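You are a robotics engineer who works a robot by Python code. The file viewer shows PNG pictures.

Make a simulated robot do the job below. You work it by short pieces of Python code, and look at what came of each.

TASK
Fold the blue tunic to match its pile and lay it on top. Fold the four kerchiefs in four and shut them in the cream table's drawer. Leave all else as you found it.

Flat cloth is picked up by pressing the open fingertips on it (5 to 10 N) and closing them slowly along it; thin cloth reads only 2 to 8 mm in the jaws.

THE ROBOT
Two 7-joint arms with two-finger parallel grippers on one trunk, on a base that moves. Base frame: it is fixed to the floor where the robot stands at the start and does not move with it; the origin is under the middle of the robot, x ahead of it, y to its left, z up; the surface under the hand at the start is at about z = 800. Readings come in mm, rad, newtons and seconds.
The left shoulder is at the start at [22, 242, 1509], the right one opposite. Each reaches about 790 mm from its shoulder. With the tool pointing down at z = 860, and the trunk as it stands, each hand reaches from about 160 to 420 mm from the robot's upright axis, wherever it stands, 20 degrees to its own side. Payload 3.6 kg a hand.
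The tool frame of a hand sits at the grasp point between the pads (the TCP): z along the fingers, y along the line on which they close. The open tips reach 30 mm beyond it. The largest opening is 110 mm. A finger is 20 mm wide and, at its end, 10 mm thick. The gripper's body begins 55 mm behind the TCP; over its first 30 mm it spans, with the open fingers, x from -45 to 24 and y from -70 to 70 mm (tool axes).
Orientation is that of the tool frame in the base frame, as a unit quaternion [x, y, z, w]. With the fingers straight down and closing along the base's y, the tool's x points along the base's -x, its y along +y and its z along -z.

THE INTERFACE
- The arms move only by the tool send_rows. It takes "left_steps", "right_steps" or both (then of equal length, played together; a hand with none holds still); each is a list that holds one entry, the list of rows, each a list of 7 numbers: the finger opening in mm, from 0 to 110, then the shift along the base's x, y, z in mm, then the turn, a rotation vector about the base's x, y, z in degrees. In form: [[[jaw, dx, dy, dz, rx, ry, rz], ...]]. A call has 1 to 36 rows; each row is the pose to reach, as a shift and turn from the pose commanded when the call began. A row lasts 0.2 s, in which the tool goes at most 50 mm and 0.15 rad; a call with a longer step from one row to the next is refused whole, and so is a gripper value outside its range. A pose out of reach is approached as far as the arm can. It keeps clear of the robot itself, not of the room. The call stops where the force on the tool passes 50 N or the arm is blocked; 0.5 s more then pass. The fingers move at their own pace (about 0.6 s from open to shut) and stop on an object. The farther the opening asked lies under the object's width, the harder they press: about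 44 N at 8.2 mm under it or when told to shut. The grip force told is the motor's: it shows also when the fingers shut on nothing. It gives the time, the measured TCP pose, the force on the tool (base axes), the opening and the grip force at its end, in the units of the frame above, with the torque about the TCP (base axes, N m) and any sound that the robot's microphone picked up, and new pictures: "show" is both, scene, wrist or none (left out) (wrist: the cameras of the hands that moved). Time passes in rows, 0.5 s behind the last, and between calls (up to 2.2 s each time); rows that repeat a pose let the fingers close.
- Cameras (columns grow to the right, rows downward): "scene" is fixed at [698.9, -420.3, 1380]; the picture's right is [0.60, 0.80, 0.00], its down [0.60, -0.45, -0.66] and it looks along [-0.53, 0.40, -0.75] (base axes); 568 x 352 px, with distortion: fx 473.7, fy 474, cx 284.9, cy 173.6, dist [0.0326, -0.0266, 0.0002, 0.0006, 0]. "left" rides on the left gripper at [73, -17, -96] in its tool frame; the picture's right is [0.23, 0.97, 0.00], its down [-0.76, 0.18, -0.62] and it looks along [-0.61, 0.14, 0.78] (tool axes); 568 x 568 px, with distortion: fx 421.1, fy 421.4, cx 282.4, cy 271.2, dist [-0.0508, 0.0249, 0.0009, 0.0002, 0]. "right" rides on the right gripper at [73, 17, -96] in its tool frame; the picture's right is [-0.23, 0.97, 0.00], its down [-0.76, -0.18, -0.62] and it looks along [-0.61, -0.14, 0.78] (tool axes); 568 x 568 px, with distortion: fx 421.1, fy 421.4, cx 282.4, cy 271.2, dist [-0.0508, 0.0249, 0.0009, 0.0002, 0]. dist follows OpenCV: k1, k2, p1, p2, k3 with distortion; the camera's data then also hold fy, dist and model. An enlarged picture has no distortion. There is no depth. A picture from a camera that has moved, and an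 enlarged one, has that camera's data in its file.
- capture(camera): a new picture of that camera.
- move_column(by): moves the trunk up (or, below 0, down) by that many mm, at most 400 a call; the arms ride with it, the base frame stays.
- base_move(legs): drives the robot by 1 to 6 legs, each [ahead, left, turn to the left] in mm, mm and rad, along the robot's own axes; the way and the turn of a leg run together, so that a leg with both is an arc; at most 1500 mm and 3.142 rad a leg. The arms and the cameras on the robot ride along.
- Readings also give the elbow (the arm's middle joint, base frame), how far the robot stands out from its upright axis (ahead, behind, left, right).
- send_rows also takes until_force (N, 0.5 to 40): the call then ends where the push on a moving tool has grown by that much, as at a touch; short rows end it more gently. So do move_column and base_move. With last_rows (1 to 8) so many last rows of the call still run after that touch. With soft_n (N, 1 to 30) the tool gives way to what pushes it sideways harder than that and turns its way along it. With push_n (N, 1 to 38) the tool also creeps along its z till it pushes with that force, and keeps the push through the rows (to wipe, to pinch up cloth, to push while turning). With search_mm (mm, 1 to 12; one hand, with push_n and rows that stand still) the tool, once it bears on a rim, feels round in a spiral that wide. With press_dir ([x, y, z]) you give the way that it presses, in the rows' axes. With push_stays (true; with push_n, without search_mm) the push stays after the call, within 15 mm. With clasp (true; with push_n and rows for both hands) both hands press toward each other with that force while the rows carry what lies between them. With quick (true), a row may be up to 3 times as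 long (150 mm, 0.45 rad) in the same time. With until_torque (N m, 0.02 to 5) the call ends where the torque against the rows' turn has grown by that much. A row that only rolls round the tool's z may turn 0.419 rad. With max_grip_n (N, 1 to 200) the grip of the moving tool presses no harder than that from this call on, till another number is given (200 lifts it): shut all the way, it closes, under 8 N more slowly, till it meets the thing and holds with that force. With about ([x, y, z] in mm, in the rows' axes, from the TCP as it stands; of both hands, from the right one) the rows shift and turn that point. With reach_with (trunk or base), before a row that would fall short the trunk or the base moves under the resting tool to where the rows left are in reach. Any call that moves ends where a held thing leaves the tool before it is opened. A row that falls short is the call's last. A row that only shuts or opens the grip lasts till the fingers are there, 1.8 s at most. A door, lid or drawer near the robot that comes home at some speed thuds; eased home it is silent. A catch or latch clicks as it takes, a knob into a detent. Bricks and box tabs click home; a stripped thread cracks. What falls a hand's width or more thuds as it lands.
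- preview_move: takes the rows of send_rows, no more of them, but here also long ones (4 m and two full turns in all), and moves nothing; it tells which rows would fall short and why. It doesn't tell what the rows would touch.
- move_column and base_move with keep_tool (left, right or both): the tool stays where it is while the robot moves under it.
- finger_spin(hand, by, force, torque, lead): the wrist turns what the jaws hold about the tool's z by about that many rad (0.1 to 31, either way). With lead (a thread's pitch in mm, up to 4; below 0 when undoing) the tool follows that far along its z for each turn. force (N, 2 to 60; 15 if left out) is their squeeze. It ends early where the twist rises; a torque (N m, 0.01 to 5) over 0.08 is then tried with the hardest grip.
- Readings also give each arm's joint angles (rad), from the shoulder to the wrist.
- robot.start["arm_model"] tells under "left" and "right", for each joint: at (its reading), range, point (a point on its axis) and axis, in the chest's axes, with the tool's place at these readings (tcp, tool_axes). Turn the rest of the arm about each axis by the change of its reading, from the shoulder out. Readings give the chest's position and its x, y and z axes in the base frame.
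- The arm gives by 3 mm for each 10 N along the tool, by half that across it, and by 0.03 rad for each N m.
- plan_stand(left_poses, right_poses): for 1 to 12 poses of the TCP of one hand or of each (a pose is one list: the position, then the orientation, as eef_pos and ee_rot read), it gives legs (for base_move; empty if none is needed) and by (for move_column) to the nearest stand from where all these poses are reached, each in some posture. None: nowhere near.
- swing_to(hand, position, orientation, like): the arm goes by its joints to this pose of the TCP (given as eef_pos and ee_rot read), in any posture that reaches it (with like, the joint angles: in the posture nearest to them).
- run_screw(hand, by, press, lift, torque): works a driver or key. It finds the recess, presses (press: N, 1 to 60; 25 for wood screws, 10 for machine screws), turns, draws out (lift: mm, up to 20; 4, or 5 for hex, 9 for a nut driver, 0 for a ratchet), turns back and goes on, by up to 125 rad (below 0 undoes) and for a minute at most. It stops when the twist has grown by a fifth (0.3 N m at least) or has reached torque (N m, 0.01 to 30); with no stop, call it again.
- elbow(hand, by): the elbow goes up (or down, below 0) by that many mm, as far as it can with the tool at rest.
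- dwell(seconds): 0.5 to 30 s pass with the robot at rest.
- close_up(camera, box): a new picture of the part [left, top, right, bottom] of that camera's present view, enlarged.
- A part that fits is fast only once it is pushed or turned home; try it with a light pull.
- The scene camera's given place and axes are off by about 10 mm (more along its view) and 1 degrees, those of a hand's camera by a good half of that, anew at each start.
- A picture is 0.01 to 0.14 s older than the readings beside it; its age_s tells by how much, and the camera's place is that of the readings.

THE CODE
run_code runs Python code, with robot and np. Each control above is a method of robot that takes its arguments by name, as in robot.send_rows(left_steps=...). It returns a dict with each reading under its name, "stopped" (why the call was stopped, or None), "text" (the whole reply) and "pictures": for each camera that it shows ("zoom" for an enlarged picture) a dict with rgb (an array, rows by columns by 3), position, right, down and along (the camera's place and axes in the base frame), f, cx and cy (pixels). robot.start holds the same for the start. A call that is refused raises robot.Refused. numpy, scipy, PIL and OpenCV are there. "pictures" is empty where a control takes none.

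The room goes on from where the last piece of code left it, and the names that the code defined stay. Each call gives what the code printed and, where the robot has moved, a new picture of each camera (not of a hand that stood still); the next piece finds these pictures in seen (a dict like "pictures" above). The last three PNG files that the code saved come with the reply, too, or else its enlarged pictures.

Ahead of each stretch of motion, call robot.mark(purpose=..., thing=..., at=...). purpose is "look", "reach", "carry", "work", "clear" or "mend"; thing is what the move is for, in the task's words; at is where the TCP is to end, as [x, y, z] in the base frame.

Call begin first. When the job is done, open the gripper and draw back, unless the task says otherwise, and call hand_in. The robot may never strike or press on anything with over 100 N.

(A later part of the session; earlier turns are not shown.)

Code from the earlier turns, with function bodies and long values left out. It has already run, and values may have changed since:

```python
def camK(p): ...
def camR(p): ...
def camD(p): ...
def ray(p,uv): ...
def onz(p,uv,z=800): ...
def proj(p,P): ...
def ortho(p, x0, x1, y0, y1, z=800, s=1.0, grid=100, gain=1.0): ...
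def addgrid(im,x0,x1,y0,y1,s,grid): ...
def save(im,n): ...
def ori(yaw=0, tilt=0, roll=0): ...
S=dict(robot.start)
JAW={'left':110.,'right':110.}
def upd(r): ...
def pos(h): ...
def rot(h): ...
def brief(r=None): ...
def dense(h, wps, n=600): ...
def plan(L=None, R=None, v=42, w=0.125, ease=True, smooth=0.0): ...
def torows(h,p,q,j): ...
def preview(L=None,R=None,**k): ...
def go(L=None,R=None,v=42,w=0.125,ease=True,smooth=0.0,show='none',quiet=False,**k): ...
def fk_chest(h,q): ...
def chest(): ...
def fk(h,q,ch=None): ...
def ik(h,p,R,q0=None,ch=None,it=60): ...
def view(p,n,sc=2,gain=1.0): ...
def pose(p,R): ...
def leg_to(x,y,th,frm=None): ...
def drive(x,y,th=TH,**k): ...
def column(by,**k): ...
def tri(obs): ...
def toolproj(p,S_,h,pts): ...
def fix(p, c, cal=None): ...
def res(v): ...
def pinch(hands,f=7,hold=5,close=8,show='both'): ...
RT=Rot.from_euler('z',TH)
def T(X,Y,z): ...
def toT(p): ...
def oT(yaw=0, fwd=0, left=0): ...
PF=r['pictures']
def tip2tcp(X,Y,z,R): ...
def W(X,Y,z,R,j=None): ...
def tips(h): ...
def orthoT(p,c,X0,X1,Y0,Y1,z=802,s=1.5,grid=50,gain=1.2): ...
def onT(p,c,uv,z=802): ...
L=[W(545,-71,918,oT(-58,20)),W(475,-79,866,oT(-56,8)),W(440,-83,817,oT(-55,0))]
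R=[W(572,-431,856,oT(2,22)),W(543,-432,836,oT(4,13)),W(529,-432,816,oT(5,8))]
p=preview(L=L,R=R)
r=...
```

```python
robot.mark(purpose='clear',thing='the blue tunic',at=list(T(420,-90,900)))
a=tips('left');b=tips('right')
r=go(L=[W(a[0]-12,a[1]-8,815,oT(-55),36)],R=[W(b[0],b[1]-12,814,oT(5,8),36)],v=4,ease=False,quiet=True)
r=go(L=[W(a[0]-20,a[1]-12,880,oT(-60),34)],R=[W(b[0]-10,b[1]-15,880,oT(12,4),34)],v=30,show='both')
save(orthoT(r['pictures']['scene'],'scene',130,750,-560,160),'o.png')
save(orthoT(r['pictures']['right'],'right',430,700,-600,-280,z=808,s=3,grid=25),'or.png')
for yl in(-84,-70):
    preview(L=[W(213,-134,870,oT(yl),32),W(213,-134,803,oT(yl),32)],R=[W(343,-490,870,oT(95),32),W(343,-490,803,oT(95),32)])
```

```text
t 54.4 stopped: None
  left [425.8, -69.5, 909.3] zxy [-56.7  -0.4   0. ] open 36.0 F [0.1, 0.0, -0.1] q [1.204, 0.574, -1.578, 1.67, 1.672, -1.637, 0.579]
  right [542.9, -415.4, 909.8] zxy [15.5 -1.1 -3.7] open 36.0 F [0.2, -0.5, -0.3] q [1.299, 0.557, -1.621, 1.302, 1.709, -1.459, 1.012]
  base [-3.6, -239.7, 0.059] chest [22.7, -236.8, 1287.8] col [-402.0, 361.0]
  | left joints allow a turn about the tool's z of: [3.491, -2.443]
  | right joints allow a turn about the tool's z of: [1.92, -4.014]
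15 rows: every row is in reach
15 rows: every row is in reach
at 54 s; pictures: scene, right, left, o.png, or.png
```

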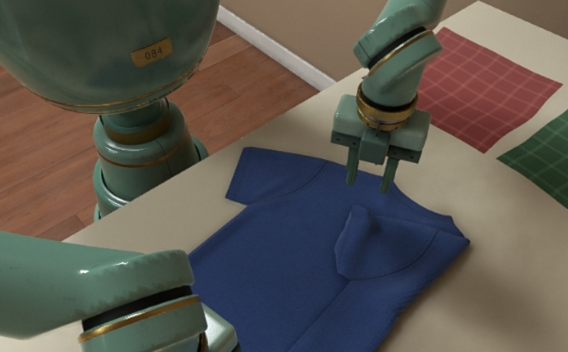

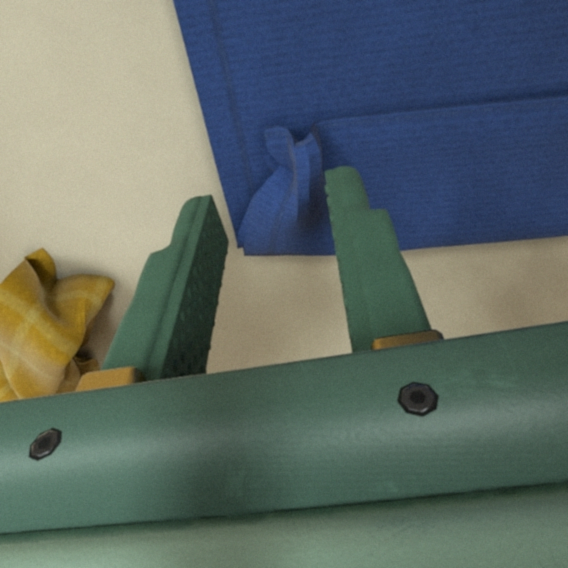

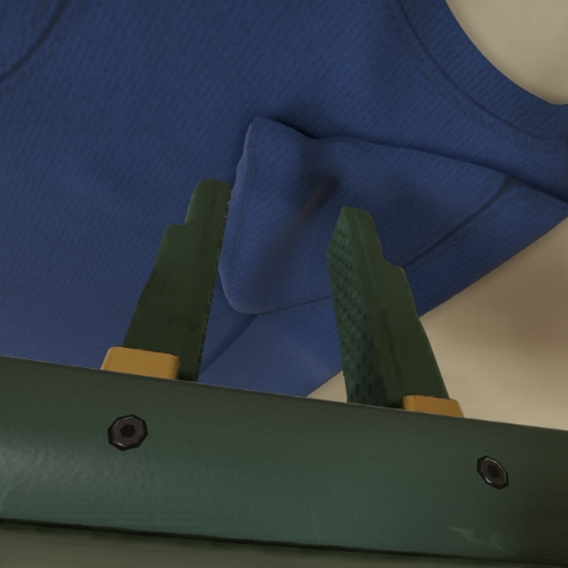

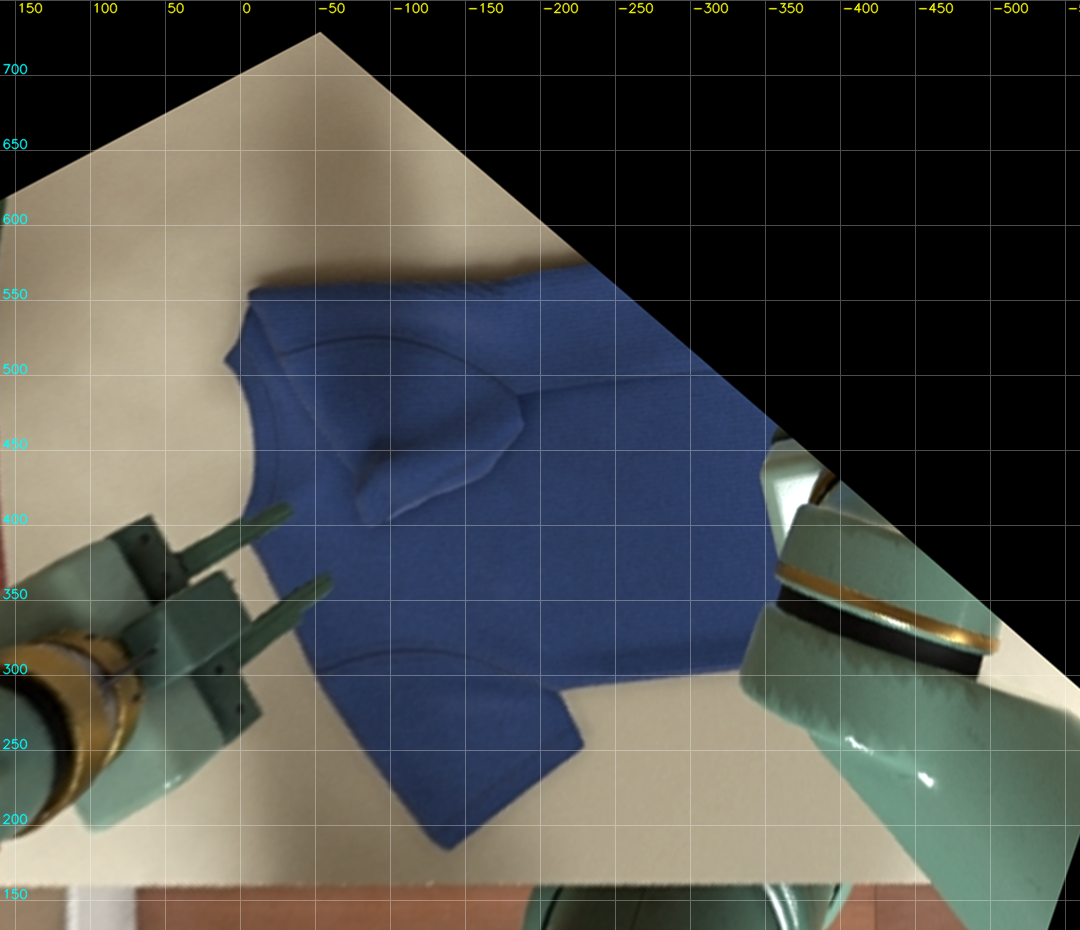

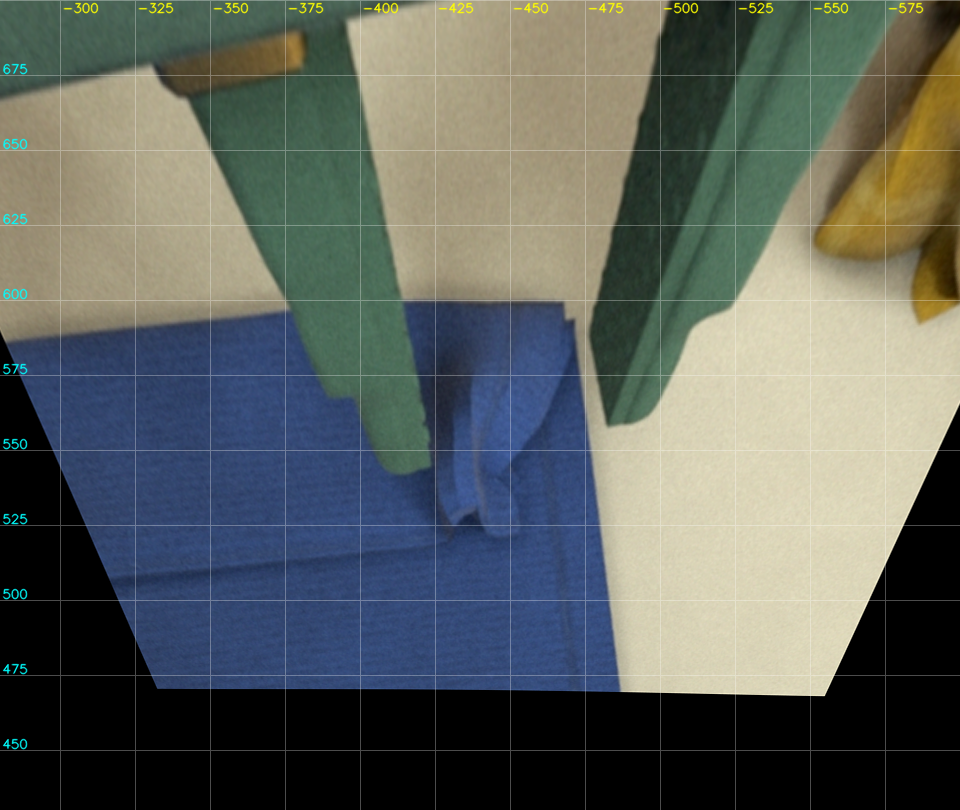

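```python
z=robot.close_up(camera='right',box=[210,105,370,265]);Z=z['pictures']['zoom'];view(Z,'z1.png',2,1.6)
save(orthoT(Z,'right',500,620,-490,-390,z=812,s=8,grid=10,gain=1.6),'or.png')
```

```text
at 54 s; pictures: z1.png, or.png
```

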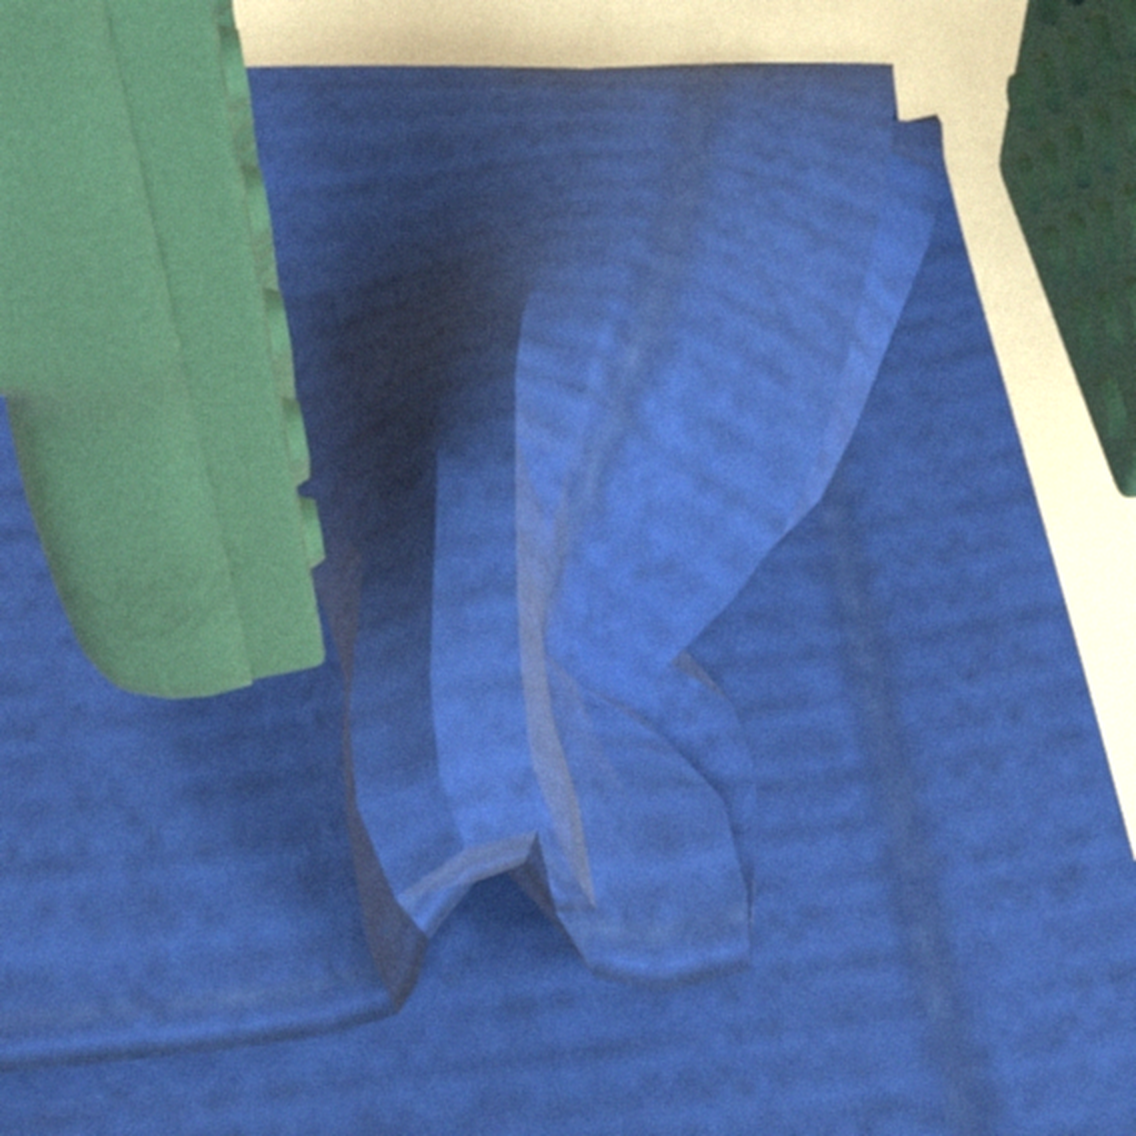

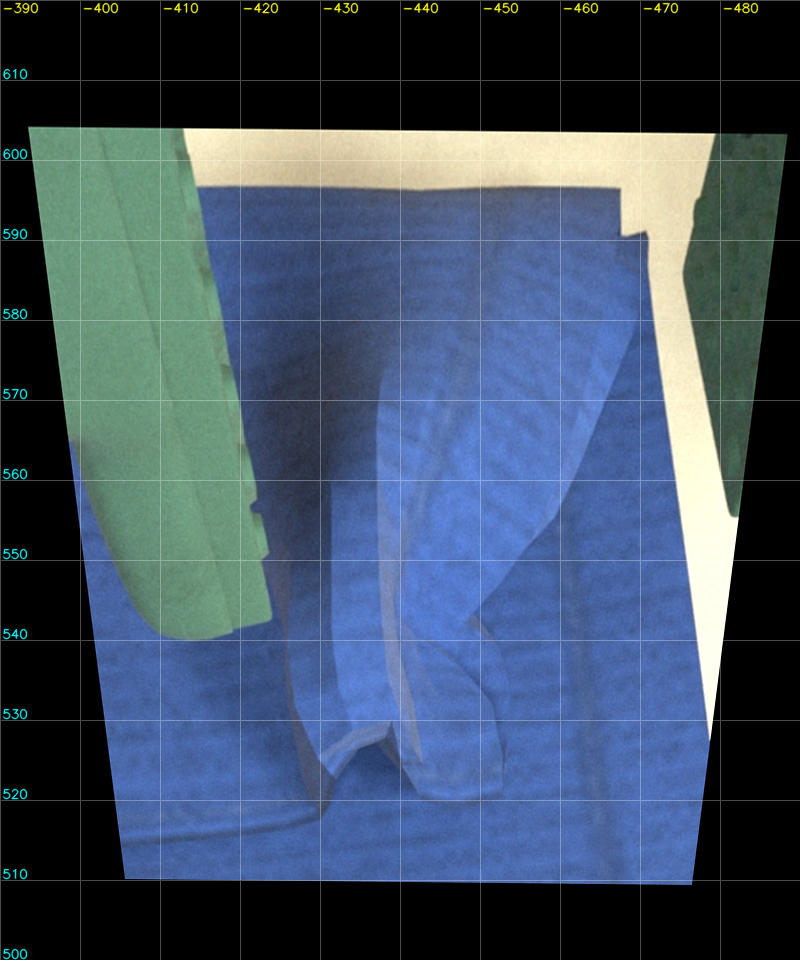

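```python
robot.mark(purpose='work',thing='the blue tunic (smooth the hem corner)',at=list(T(531,-432,838)))
r=go(R=[W(531,-433,840,oT(5,0),19),W(531,-433,814,oT(5,0),19)],v=25,quiet=True)
d=RT.apply([-1.2,-13,0])
rows=[[19,0,0,0,0,0,0]]*3+[[19+26*k/6]+list(d*k/6)+[0,0,0] for k in range(1,7)]+[[45]+list(d)+[0,0,0]]
r=upd(robot.send_rows(right_steps=[[[float(x) for x in w] for w in rows]],push_n=4));JAW['right']=45;brief(r);print(tips('right'))
a=tips('right')
robot.mark(purpose='reach',thing='the blue tunic (near sleeve and hem corner)',at=list(T(343,-490,832)))
r=go(R=[W(a[0],a[1],840,oT(5,0),45),W(a[0]-25,a[1]-8,885,oT(20,0),40)],L=[W(400,-100,885,oT(-62),34),W(360,-108,885,oT(-66),34)],v=35,show='both')
save(orthoT(r['pictures']['right'],'right',430,700,-600,-280,z=808,s=3,grid=25),'or.png')
```

```text
t 57.9 stopped: None
  left [425.5, -69.4, 909.3] zxy [-56.7  -0.4   0. ] open 36.0 F [0.3, -0.1, 0.0] q [1.204, 0.574, -1.578, 1.67, 1.672, -1.637, 0.579]
  right [554.7, -413.0, 835.9] zxy [ 8.3  0.3 -0. ] open 44.9 F [0.2, 1.2, 2.8] q [1.169, 0.374, -1.585, 0.901, 1.716, -1.361, 0.878]
  base [-3.6, -239.7, 0.059] chest [22.3, -236.6, 1287.8] col [-402.0, 361.0]
  | right joints allow a turn about the tool's z of: [2.094, -3.84]
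[ 529.2 -445.   805.9]
t 59.5 stopped: None
  left [366.5, -86.3, 915.0] zxy [-62.7   0.2  -0. ] open 36.0 F [0.3, 0.1, 0.0] q [1.194, 0.616, -1.635, 1.913, 1.614, -1.677, 0.705]
  right [530.8, -422.9, 913.5] zxy [23.7 -0.2  0. ] open 38.9 F [0.0, -0.6, 0.1] q [1.283, 0.578, -1.58, 1.316, 1.777, -1.55, 0.874]
  base [-3.6, -239.7, 0.059] chest [22.7, -236.5, 1287.8] col [-402.0, 361.0]
  | left joints allow a turn about the tool's z of: [3.665, -2.269]
  | right joints allow a turn about the tool's z of: [2.094, -3.84]
at 60 s; pictures: scene, right, left, or.png
```

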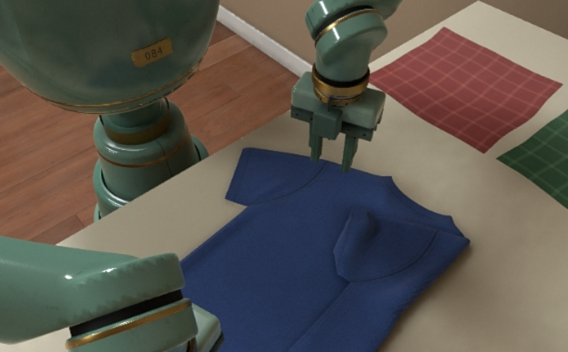

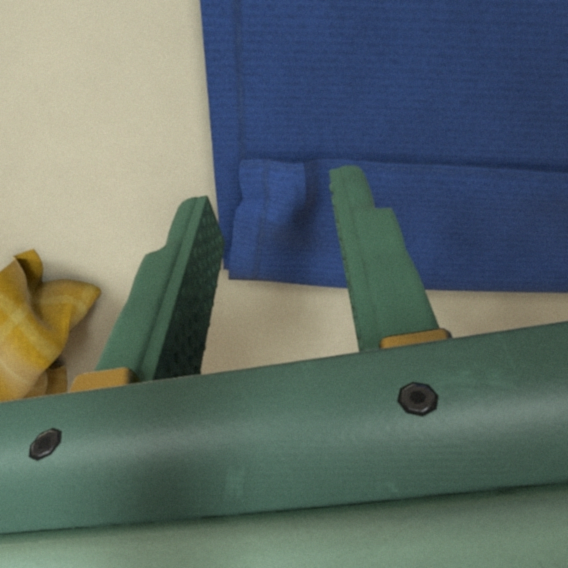

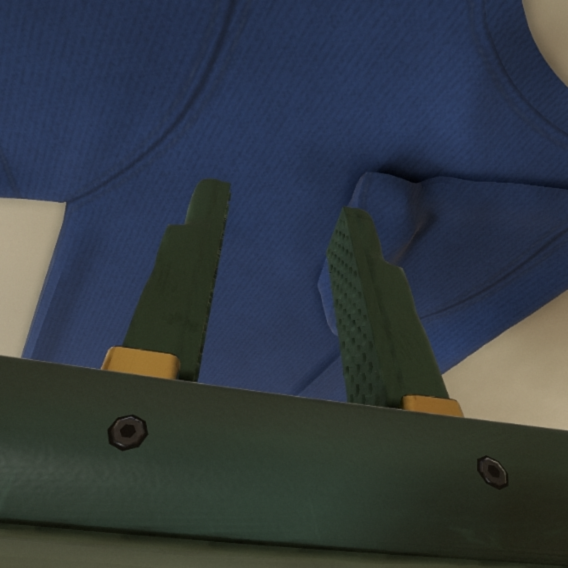

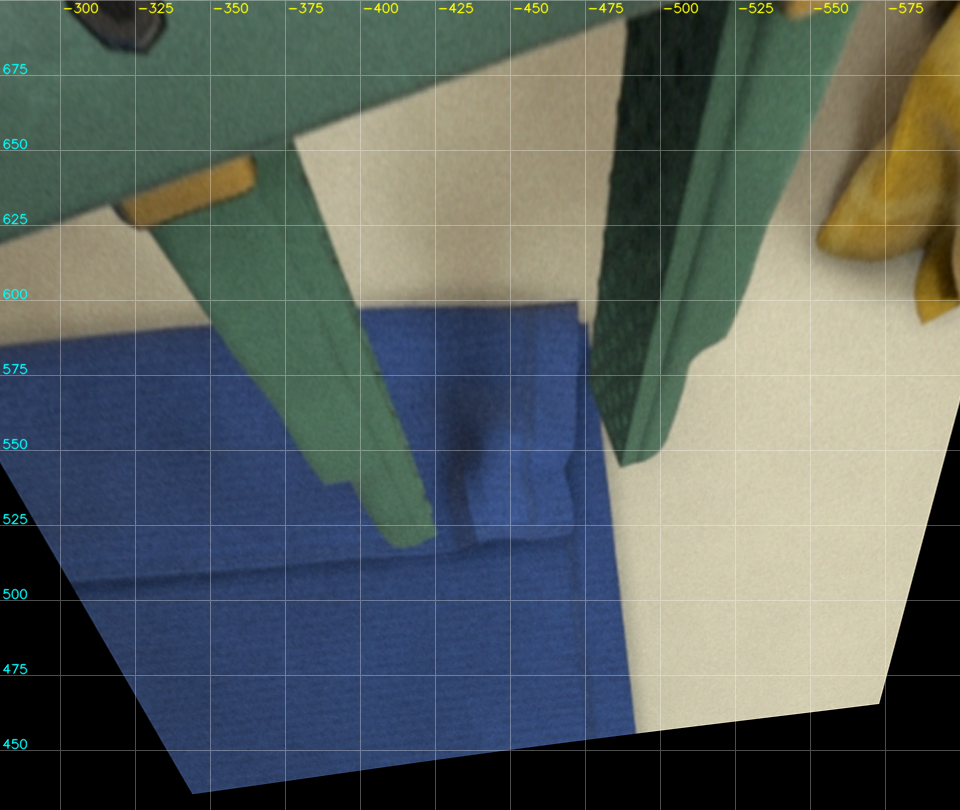

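```python
r=go(L=[W(213,-136,858,oT(-84),30)],R=[W(345,-490,858,oT(95),30)],v=40,show='both')
save(orthoT(r['pictures']['right'],'right',270,430,-560,-400,z=804,s=5,grid=20),'or.png')
save(orthoT(r['pictures']['left'],'left',140,300,-220,-60,z=804,s=5,grid=20),'ol.png')
```

```text
t 62.4 stopped: None
  left [220.3, -123.5, 888.2] zxy [-80.3  -0.    0.4] open 29.9 F [0.2, 0.0, -0.1] q [1.054, 0.555, -1.838, 2.248, 1.375, -1.789, 0.899]
  right [373.0, -469.2, 887.6] zxy [98.2  0.1 -0.1] open 29.9 F [0.0, -0.7, 0.0] q [1.124, 0.963, -1.653, 1.974, 1.499, -1.464, -0.124]
  base [-3.6, -239.7, 0.059] chest [22.7, -236.8, 1288.9] col [-402.0, 361.0]
  | left joints allow a turn about the tool's z of: [4.014, -2.094]
  | right joints allow a turn about the tool's z of: [3.142, -2.793]
at 62 s; pictures: scene, right, left, or.png, ol.png
```

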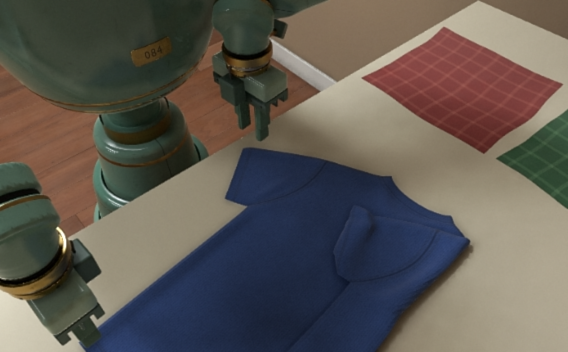

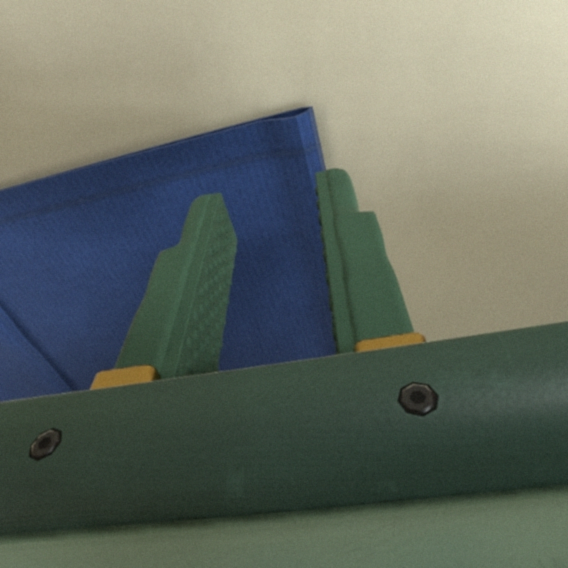

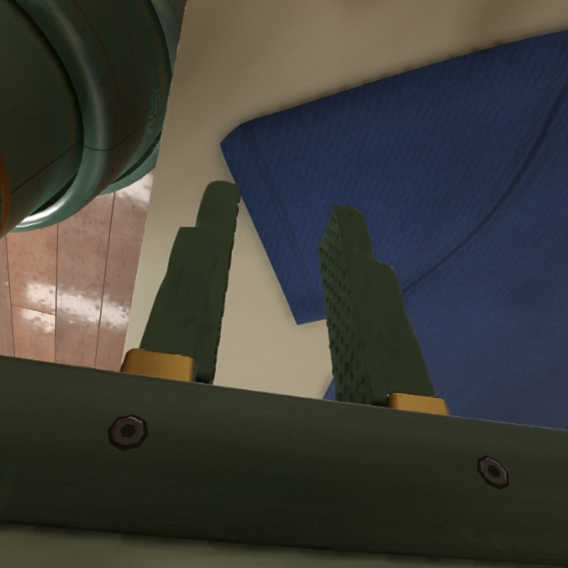

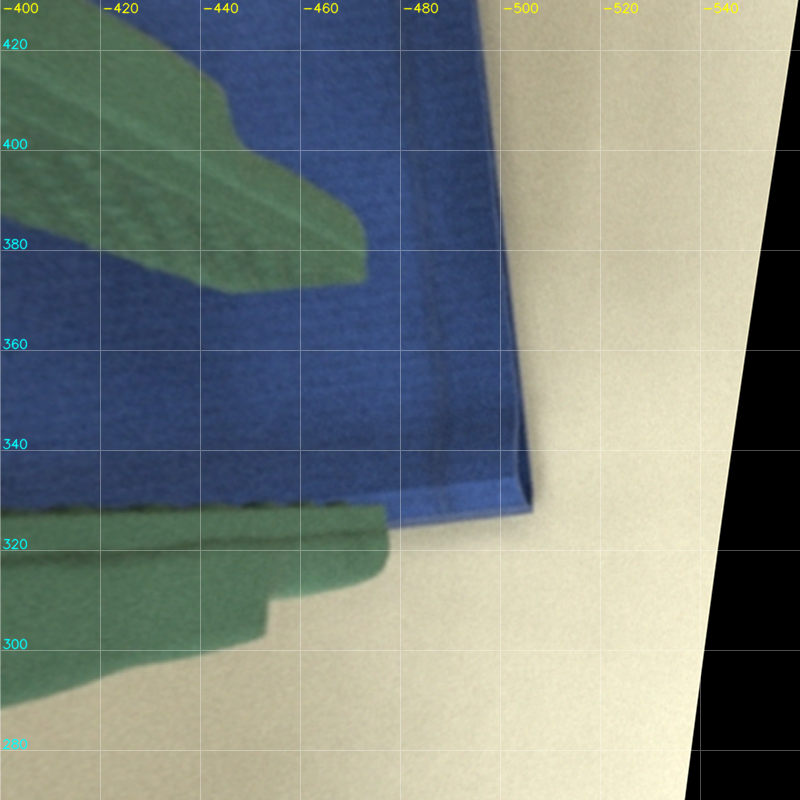

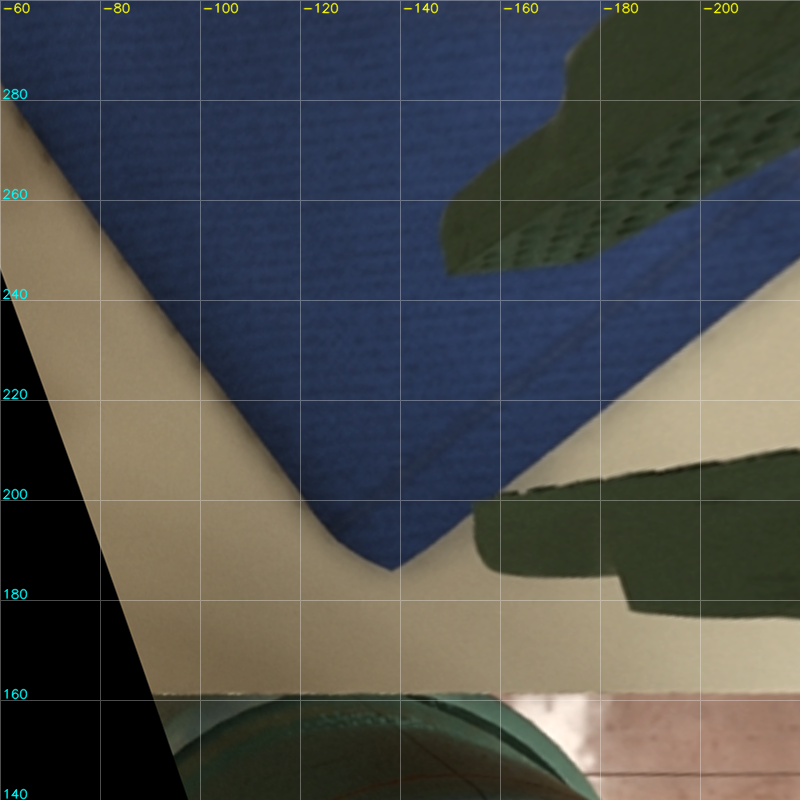

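```python
def pinch(sh,f=7,hold=4,close=7,show='both',tail=3):
    # sh: hand -> shift (table axes) made while the jaws close
    a={}
    for h,d in sh.items():
        j=JAW[h];d=RT.apply([d[0],d[1],0])
        rows=[[j,0,0,0,0,0,0]]*hold+[[j*(1-k/close)]+list(d*k/close)+[0,0,0] for k in range(1,close+1)]+[[0]+list(d)+[0,0,0]]*tail
        a[h+'_steps']=[[[float(x) for x in w] for w in rows]]
    r=upd(robot.send_rows(**a,push_n=f,show=show))
    for h in sh: JAW[h]=0.
    brief(r);print('  grip',[S[h+'_grasp_force'] for h in sh],[tips(h).tolist() for h in sh]);return r
r=go(L=[W(211,-135,809,oT(-84),27)],R=[W(348,-490,809,oT(95),26)],v=25,quiet=True)
r=pinch({'left':(12,1),'right':(11,1)})
preview(L=[W(262,-130,900,oT(-84,0)),W(365,-120,935,oT(-84,-10)),W(460,-110,895,oT(-84,-18)),W(502,-106,822,oT(-84,-20))],
        R=[W(372,-489,834,oT(95,-5)),W(402,-486,846,oT(95,-15)),W(428,-483,834,oT(95,-25)),W(440,-482,815,oT(95,-30))])
```

```text
t 66.2 stopped: None
  left [228.9, -120.5, 833.4] zxy [-80.8  -0.3  -0.4] open 0.0 F [-1.8, -0.4, 6.6] q [0.951, 0.557, -1.843, 2.077, 1.216, -1.623, 0.714]
  right [385.4, -466.4, 834.5] zxy [98.6 -0.3 -0.1] open 2.3 F [-1.8, -1.1, 6.4] q [1.03, 0.871, -1.655, 1.789, 1.403, -1.347, -0.225]
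  base [-3.6, -239.7, 0.059] chest [21.3, -236.9, 1288.9] col [-402.0, 361.0]
  | left joints allow a turn about the tool's z of: [4.014, -2.443]
  | right joints allow a turn about the tool's z of: [3.142, -2.793]
  grip [8.5, 29.3] [[221.2, -134.1, 803.4], [357.2, -488.3, 804.5]]
11 rows: left hand would fall short: row 11 (row 11: the arm is stretched; short by 17.0 mm and 0.0 rad; the last pose is in reach with the trunk moved by -100.0 mm; with reach_with the robot looks for a place from which the rows are in reach)
at 66 s; pictures: scene, right, left
```

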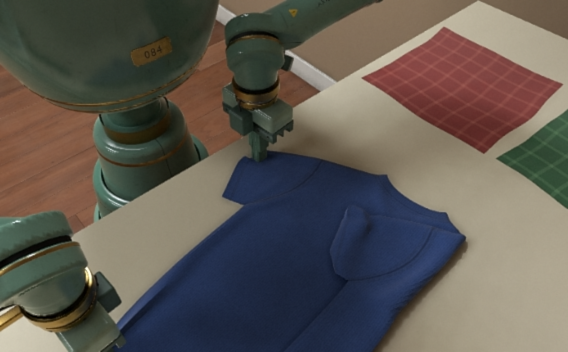

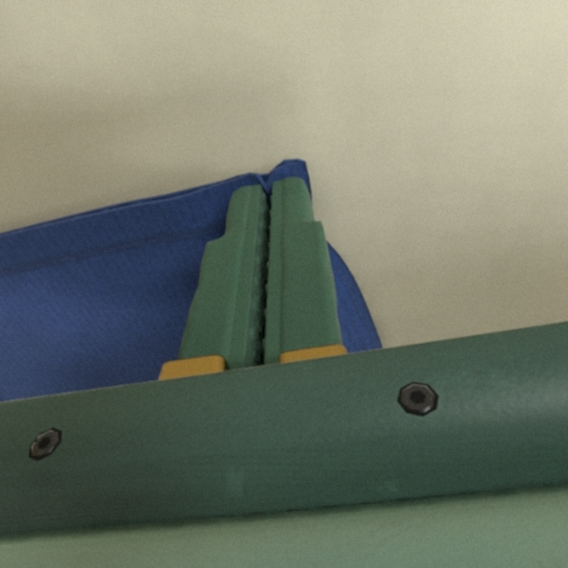

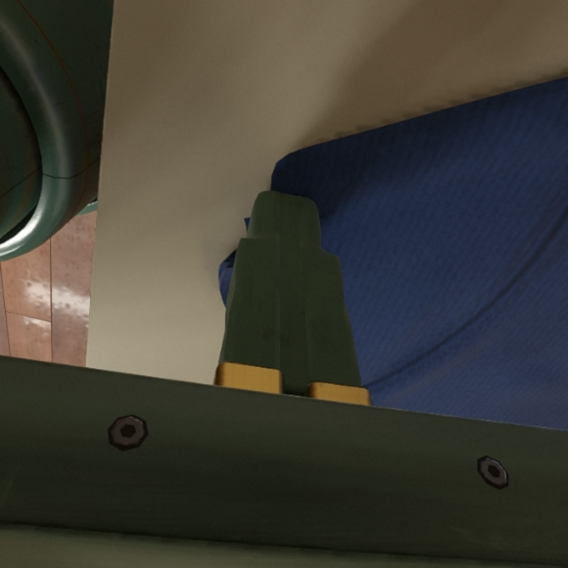

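```python
z=robot.close_up(camera='scene',box=[205,115,315,215]);view(z['pictures']['zoom'],'z1.png',2,1.7)
z=robot.close_up(camera='left',box=[190,130,370,330]);view(z['pictures']['zoom'],'z2.png',2,2.2)
c=robot.capture(camera='scene');print(c['text']);save(orthoT(c['pictures']['scene'],'scene',130,750,-560,160),'o.png')
```

```text
taken
at 69 s; pictures: z1.png, z2.png, o.png
```

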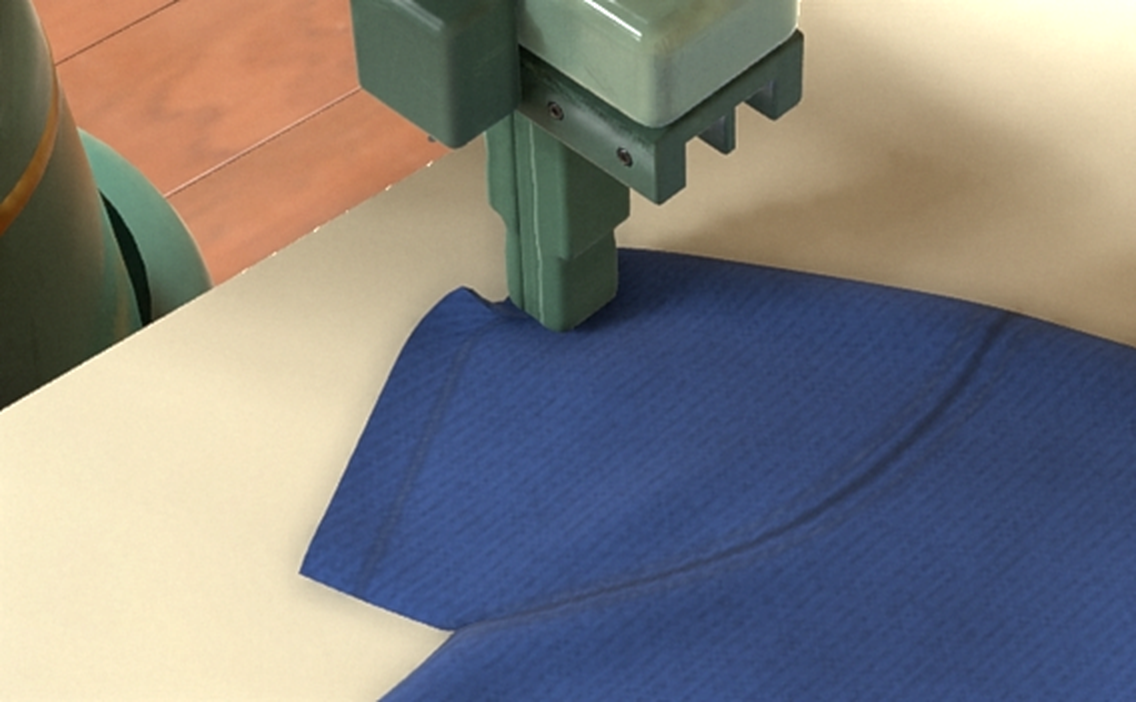

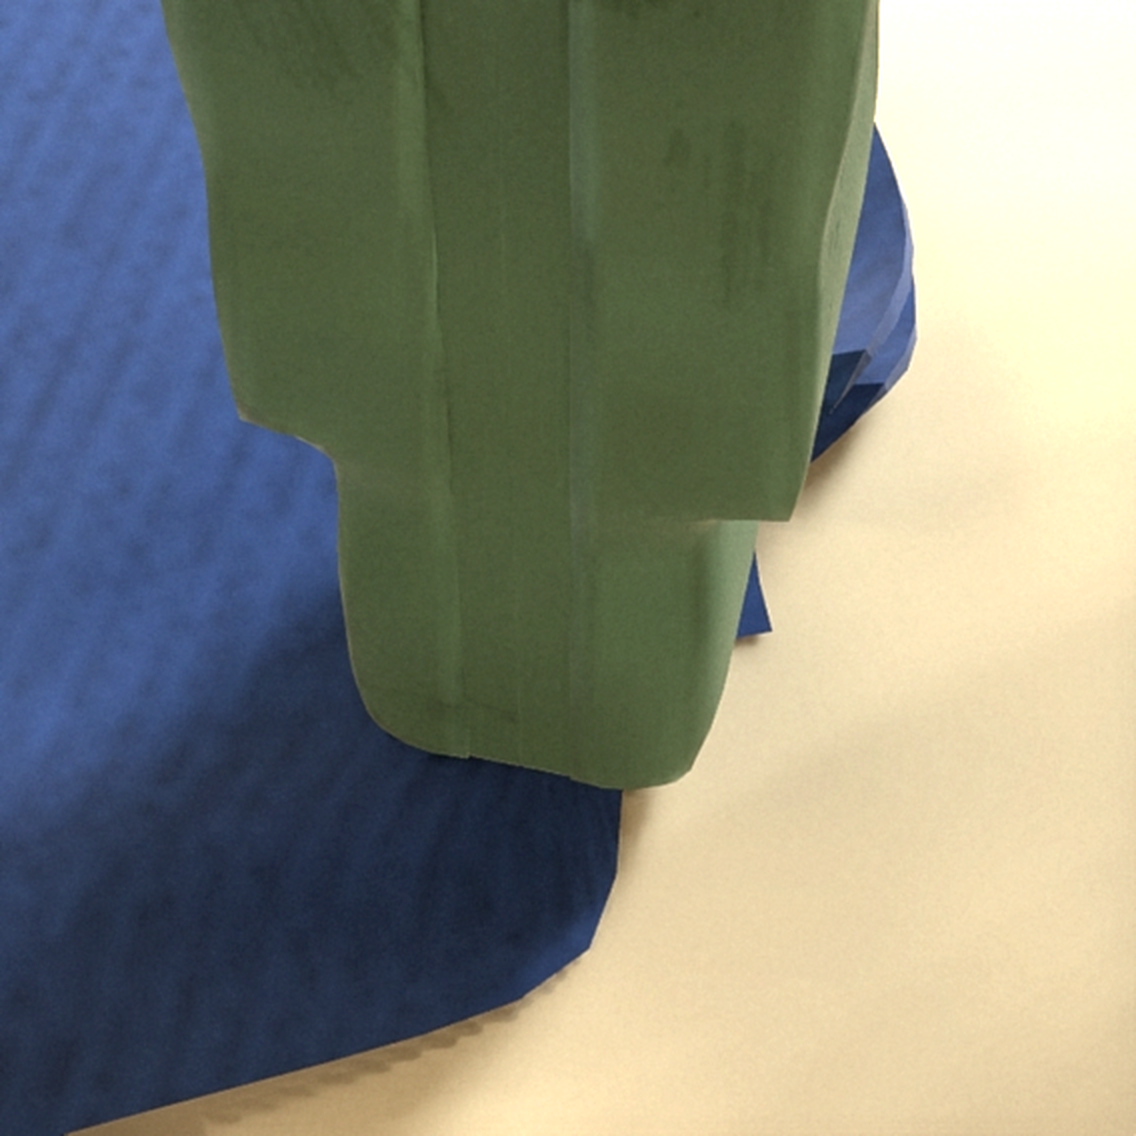

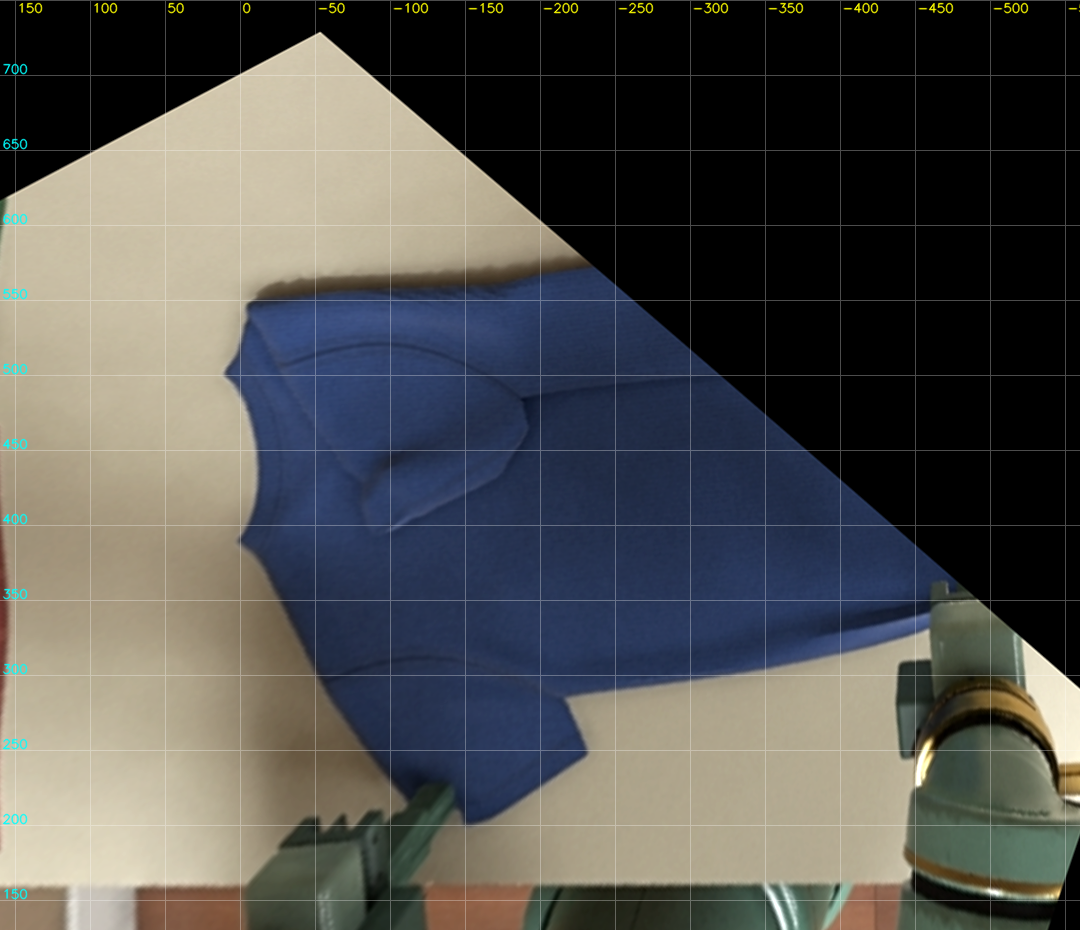

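```python
robot.mark(purpose='mend',thing='the blue tunic (sleeve tip missed by the pinch)',at=list(T(226,-133,833)))
d=RT.apply([-12,-1,0])
rows=[[27*k/5]+list(d*k/5)+[0,0,0] for k in range(1,6)]+[[27]+list(d)+[0,0,0]]
r=upd(robot.send_rows(left_steps=[[[float(x) for x in w] for w in rows]],push_n=5));JAW['left']=27
a=tips('left')
r=go(L=[W(a[0],a[1],825,oT(-84),30),W(224,-133,835,oT(-84),40)],v=20,show='both')
save(orthoT(r['pictures']['left'],'left',140,300,-220,-60,z=804,s=5,grid=20,gain=1.6),'ol.png')
z=robot.close_up(camera='scene',box=[205,115,315,215]);view(z['pictures']['zoom'],'z1.png',2,1.7)
```

```text
t 70.8 stopped: None
  left [231.0, -119.1, 863.5] zxy [-80.3  -0.4  -0. ] open 40.6 F [0.0, 0.0, -0.2] q [1.007, 0.572, -1.824, 2.159, 1.311, -1.702, 0.778]
  right [386.1, -466.4, 834.6] zxy [98.6 -0.2 -0.1] open 2.3 F [-1.6, -0.6, 5.9] q [1.031, 0.871, -1.655, 1.789, 1.405, -1.346, -0.227]
  base [-3.6, -239.7, 0.059] chest [21.7, -236.6, 1288.9] col [-402.0, 361.0]
  | left joints allow a turn about the tool's z of: [4.014, -2.269]
at 71 s; pictures: scene, left, ol.png, z1.png
```

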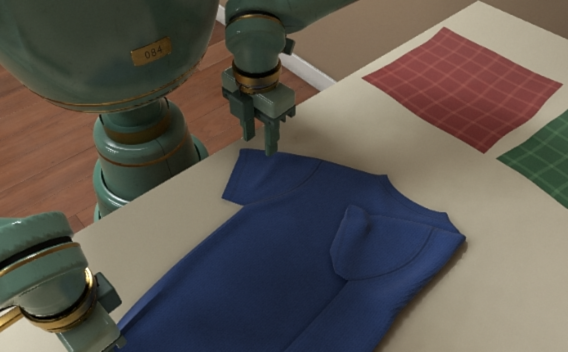

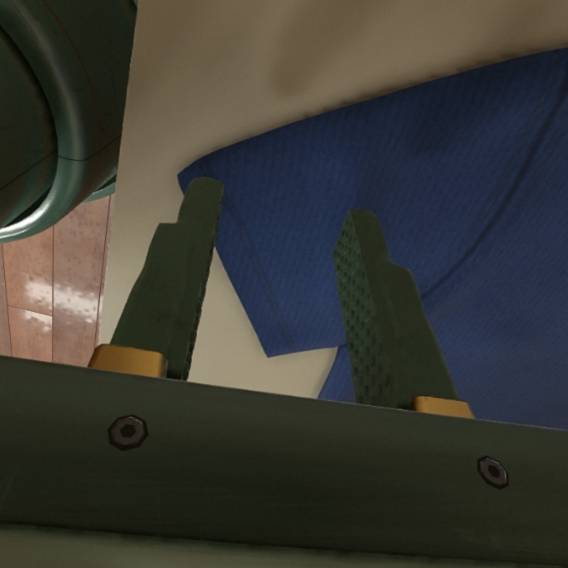

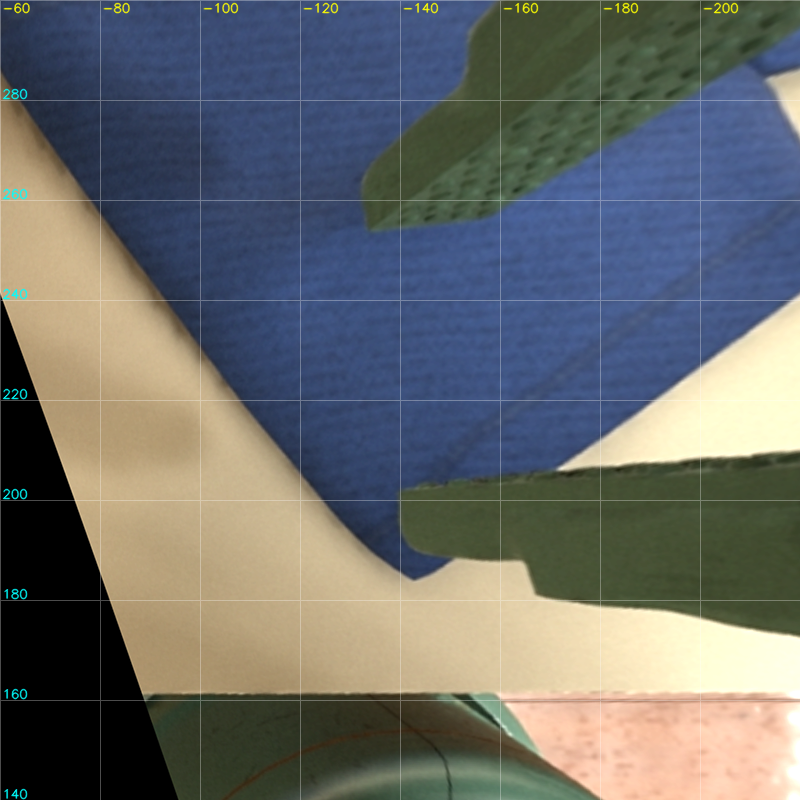

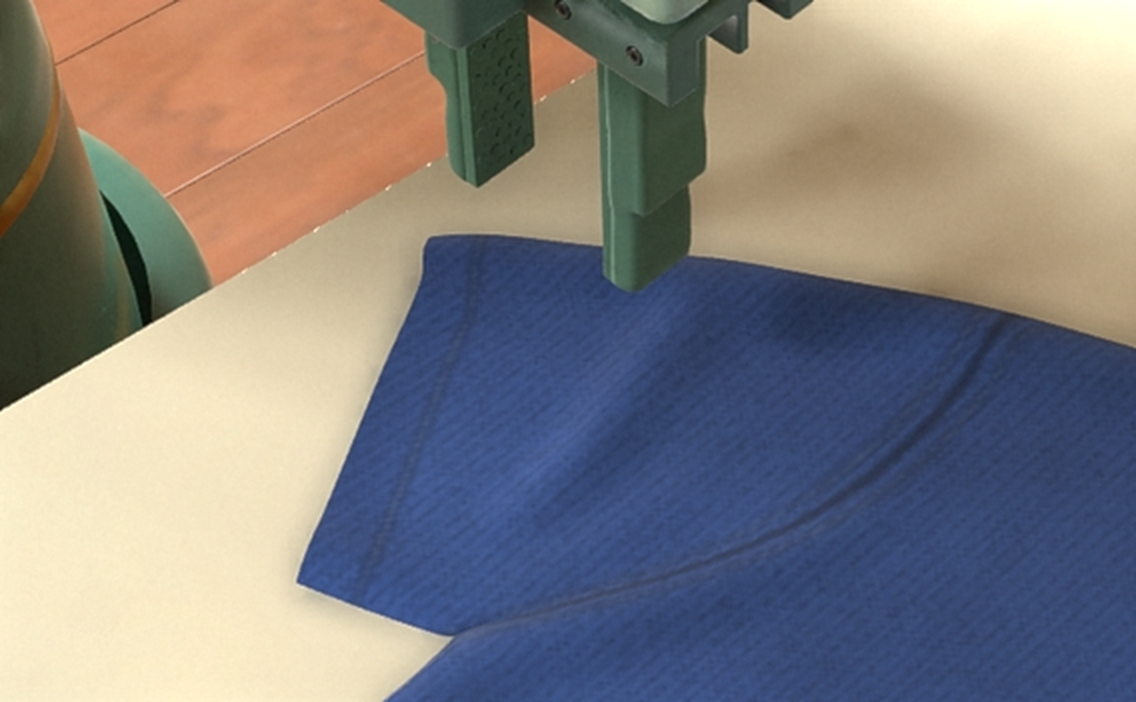

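```python
r=go(L=[W(228,-136,810,oT(-80),40)],v=20,quiet=True)
r=pinch({'left':(17,3)},f=8,close=8)
save(orthoT(r['pictures']['scene'],'scene',130,750,-560,160),'o.png')
z=robot.close_up(camera='scene',box=[205,115,315,215]);view(z['pictures']['zoom'],'z1.png',2,1.7)
```

```text
t 74.8 stopped: None
  left [251.5, -118.6, 833.4] zxy [-76.5  -0.1  -0.1] open 2.6 F [-1.9, -0.2, 10.3] q [0.965, 0.553, -1.805, 2.021, 1.255, -1.611, 0.717]
  right [386.0, -466.4, 834.6] zxy [98.6 -0.2 -0.1] open 2.3 F [-0.9, -0.5, 5.2] q [1.03, 0.871, -1.655, 1.787, 1.403, -1.346, -0.227]
  base [-3.6, -239.7, 0.059] chest [21.3, -236.9, 1289.0] col [-402.0, 361.0]
  | left joints allow a turn about the tool's z of: [4.014, -2.443]
  grip [43.8] [[244.0, -133.4, 803.4]]
at 75 s; pictures: scene, left, o.png, z1.png
```

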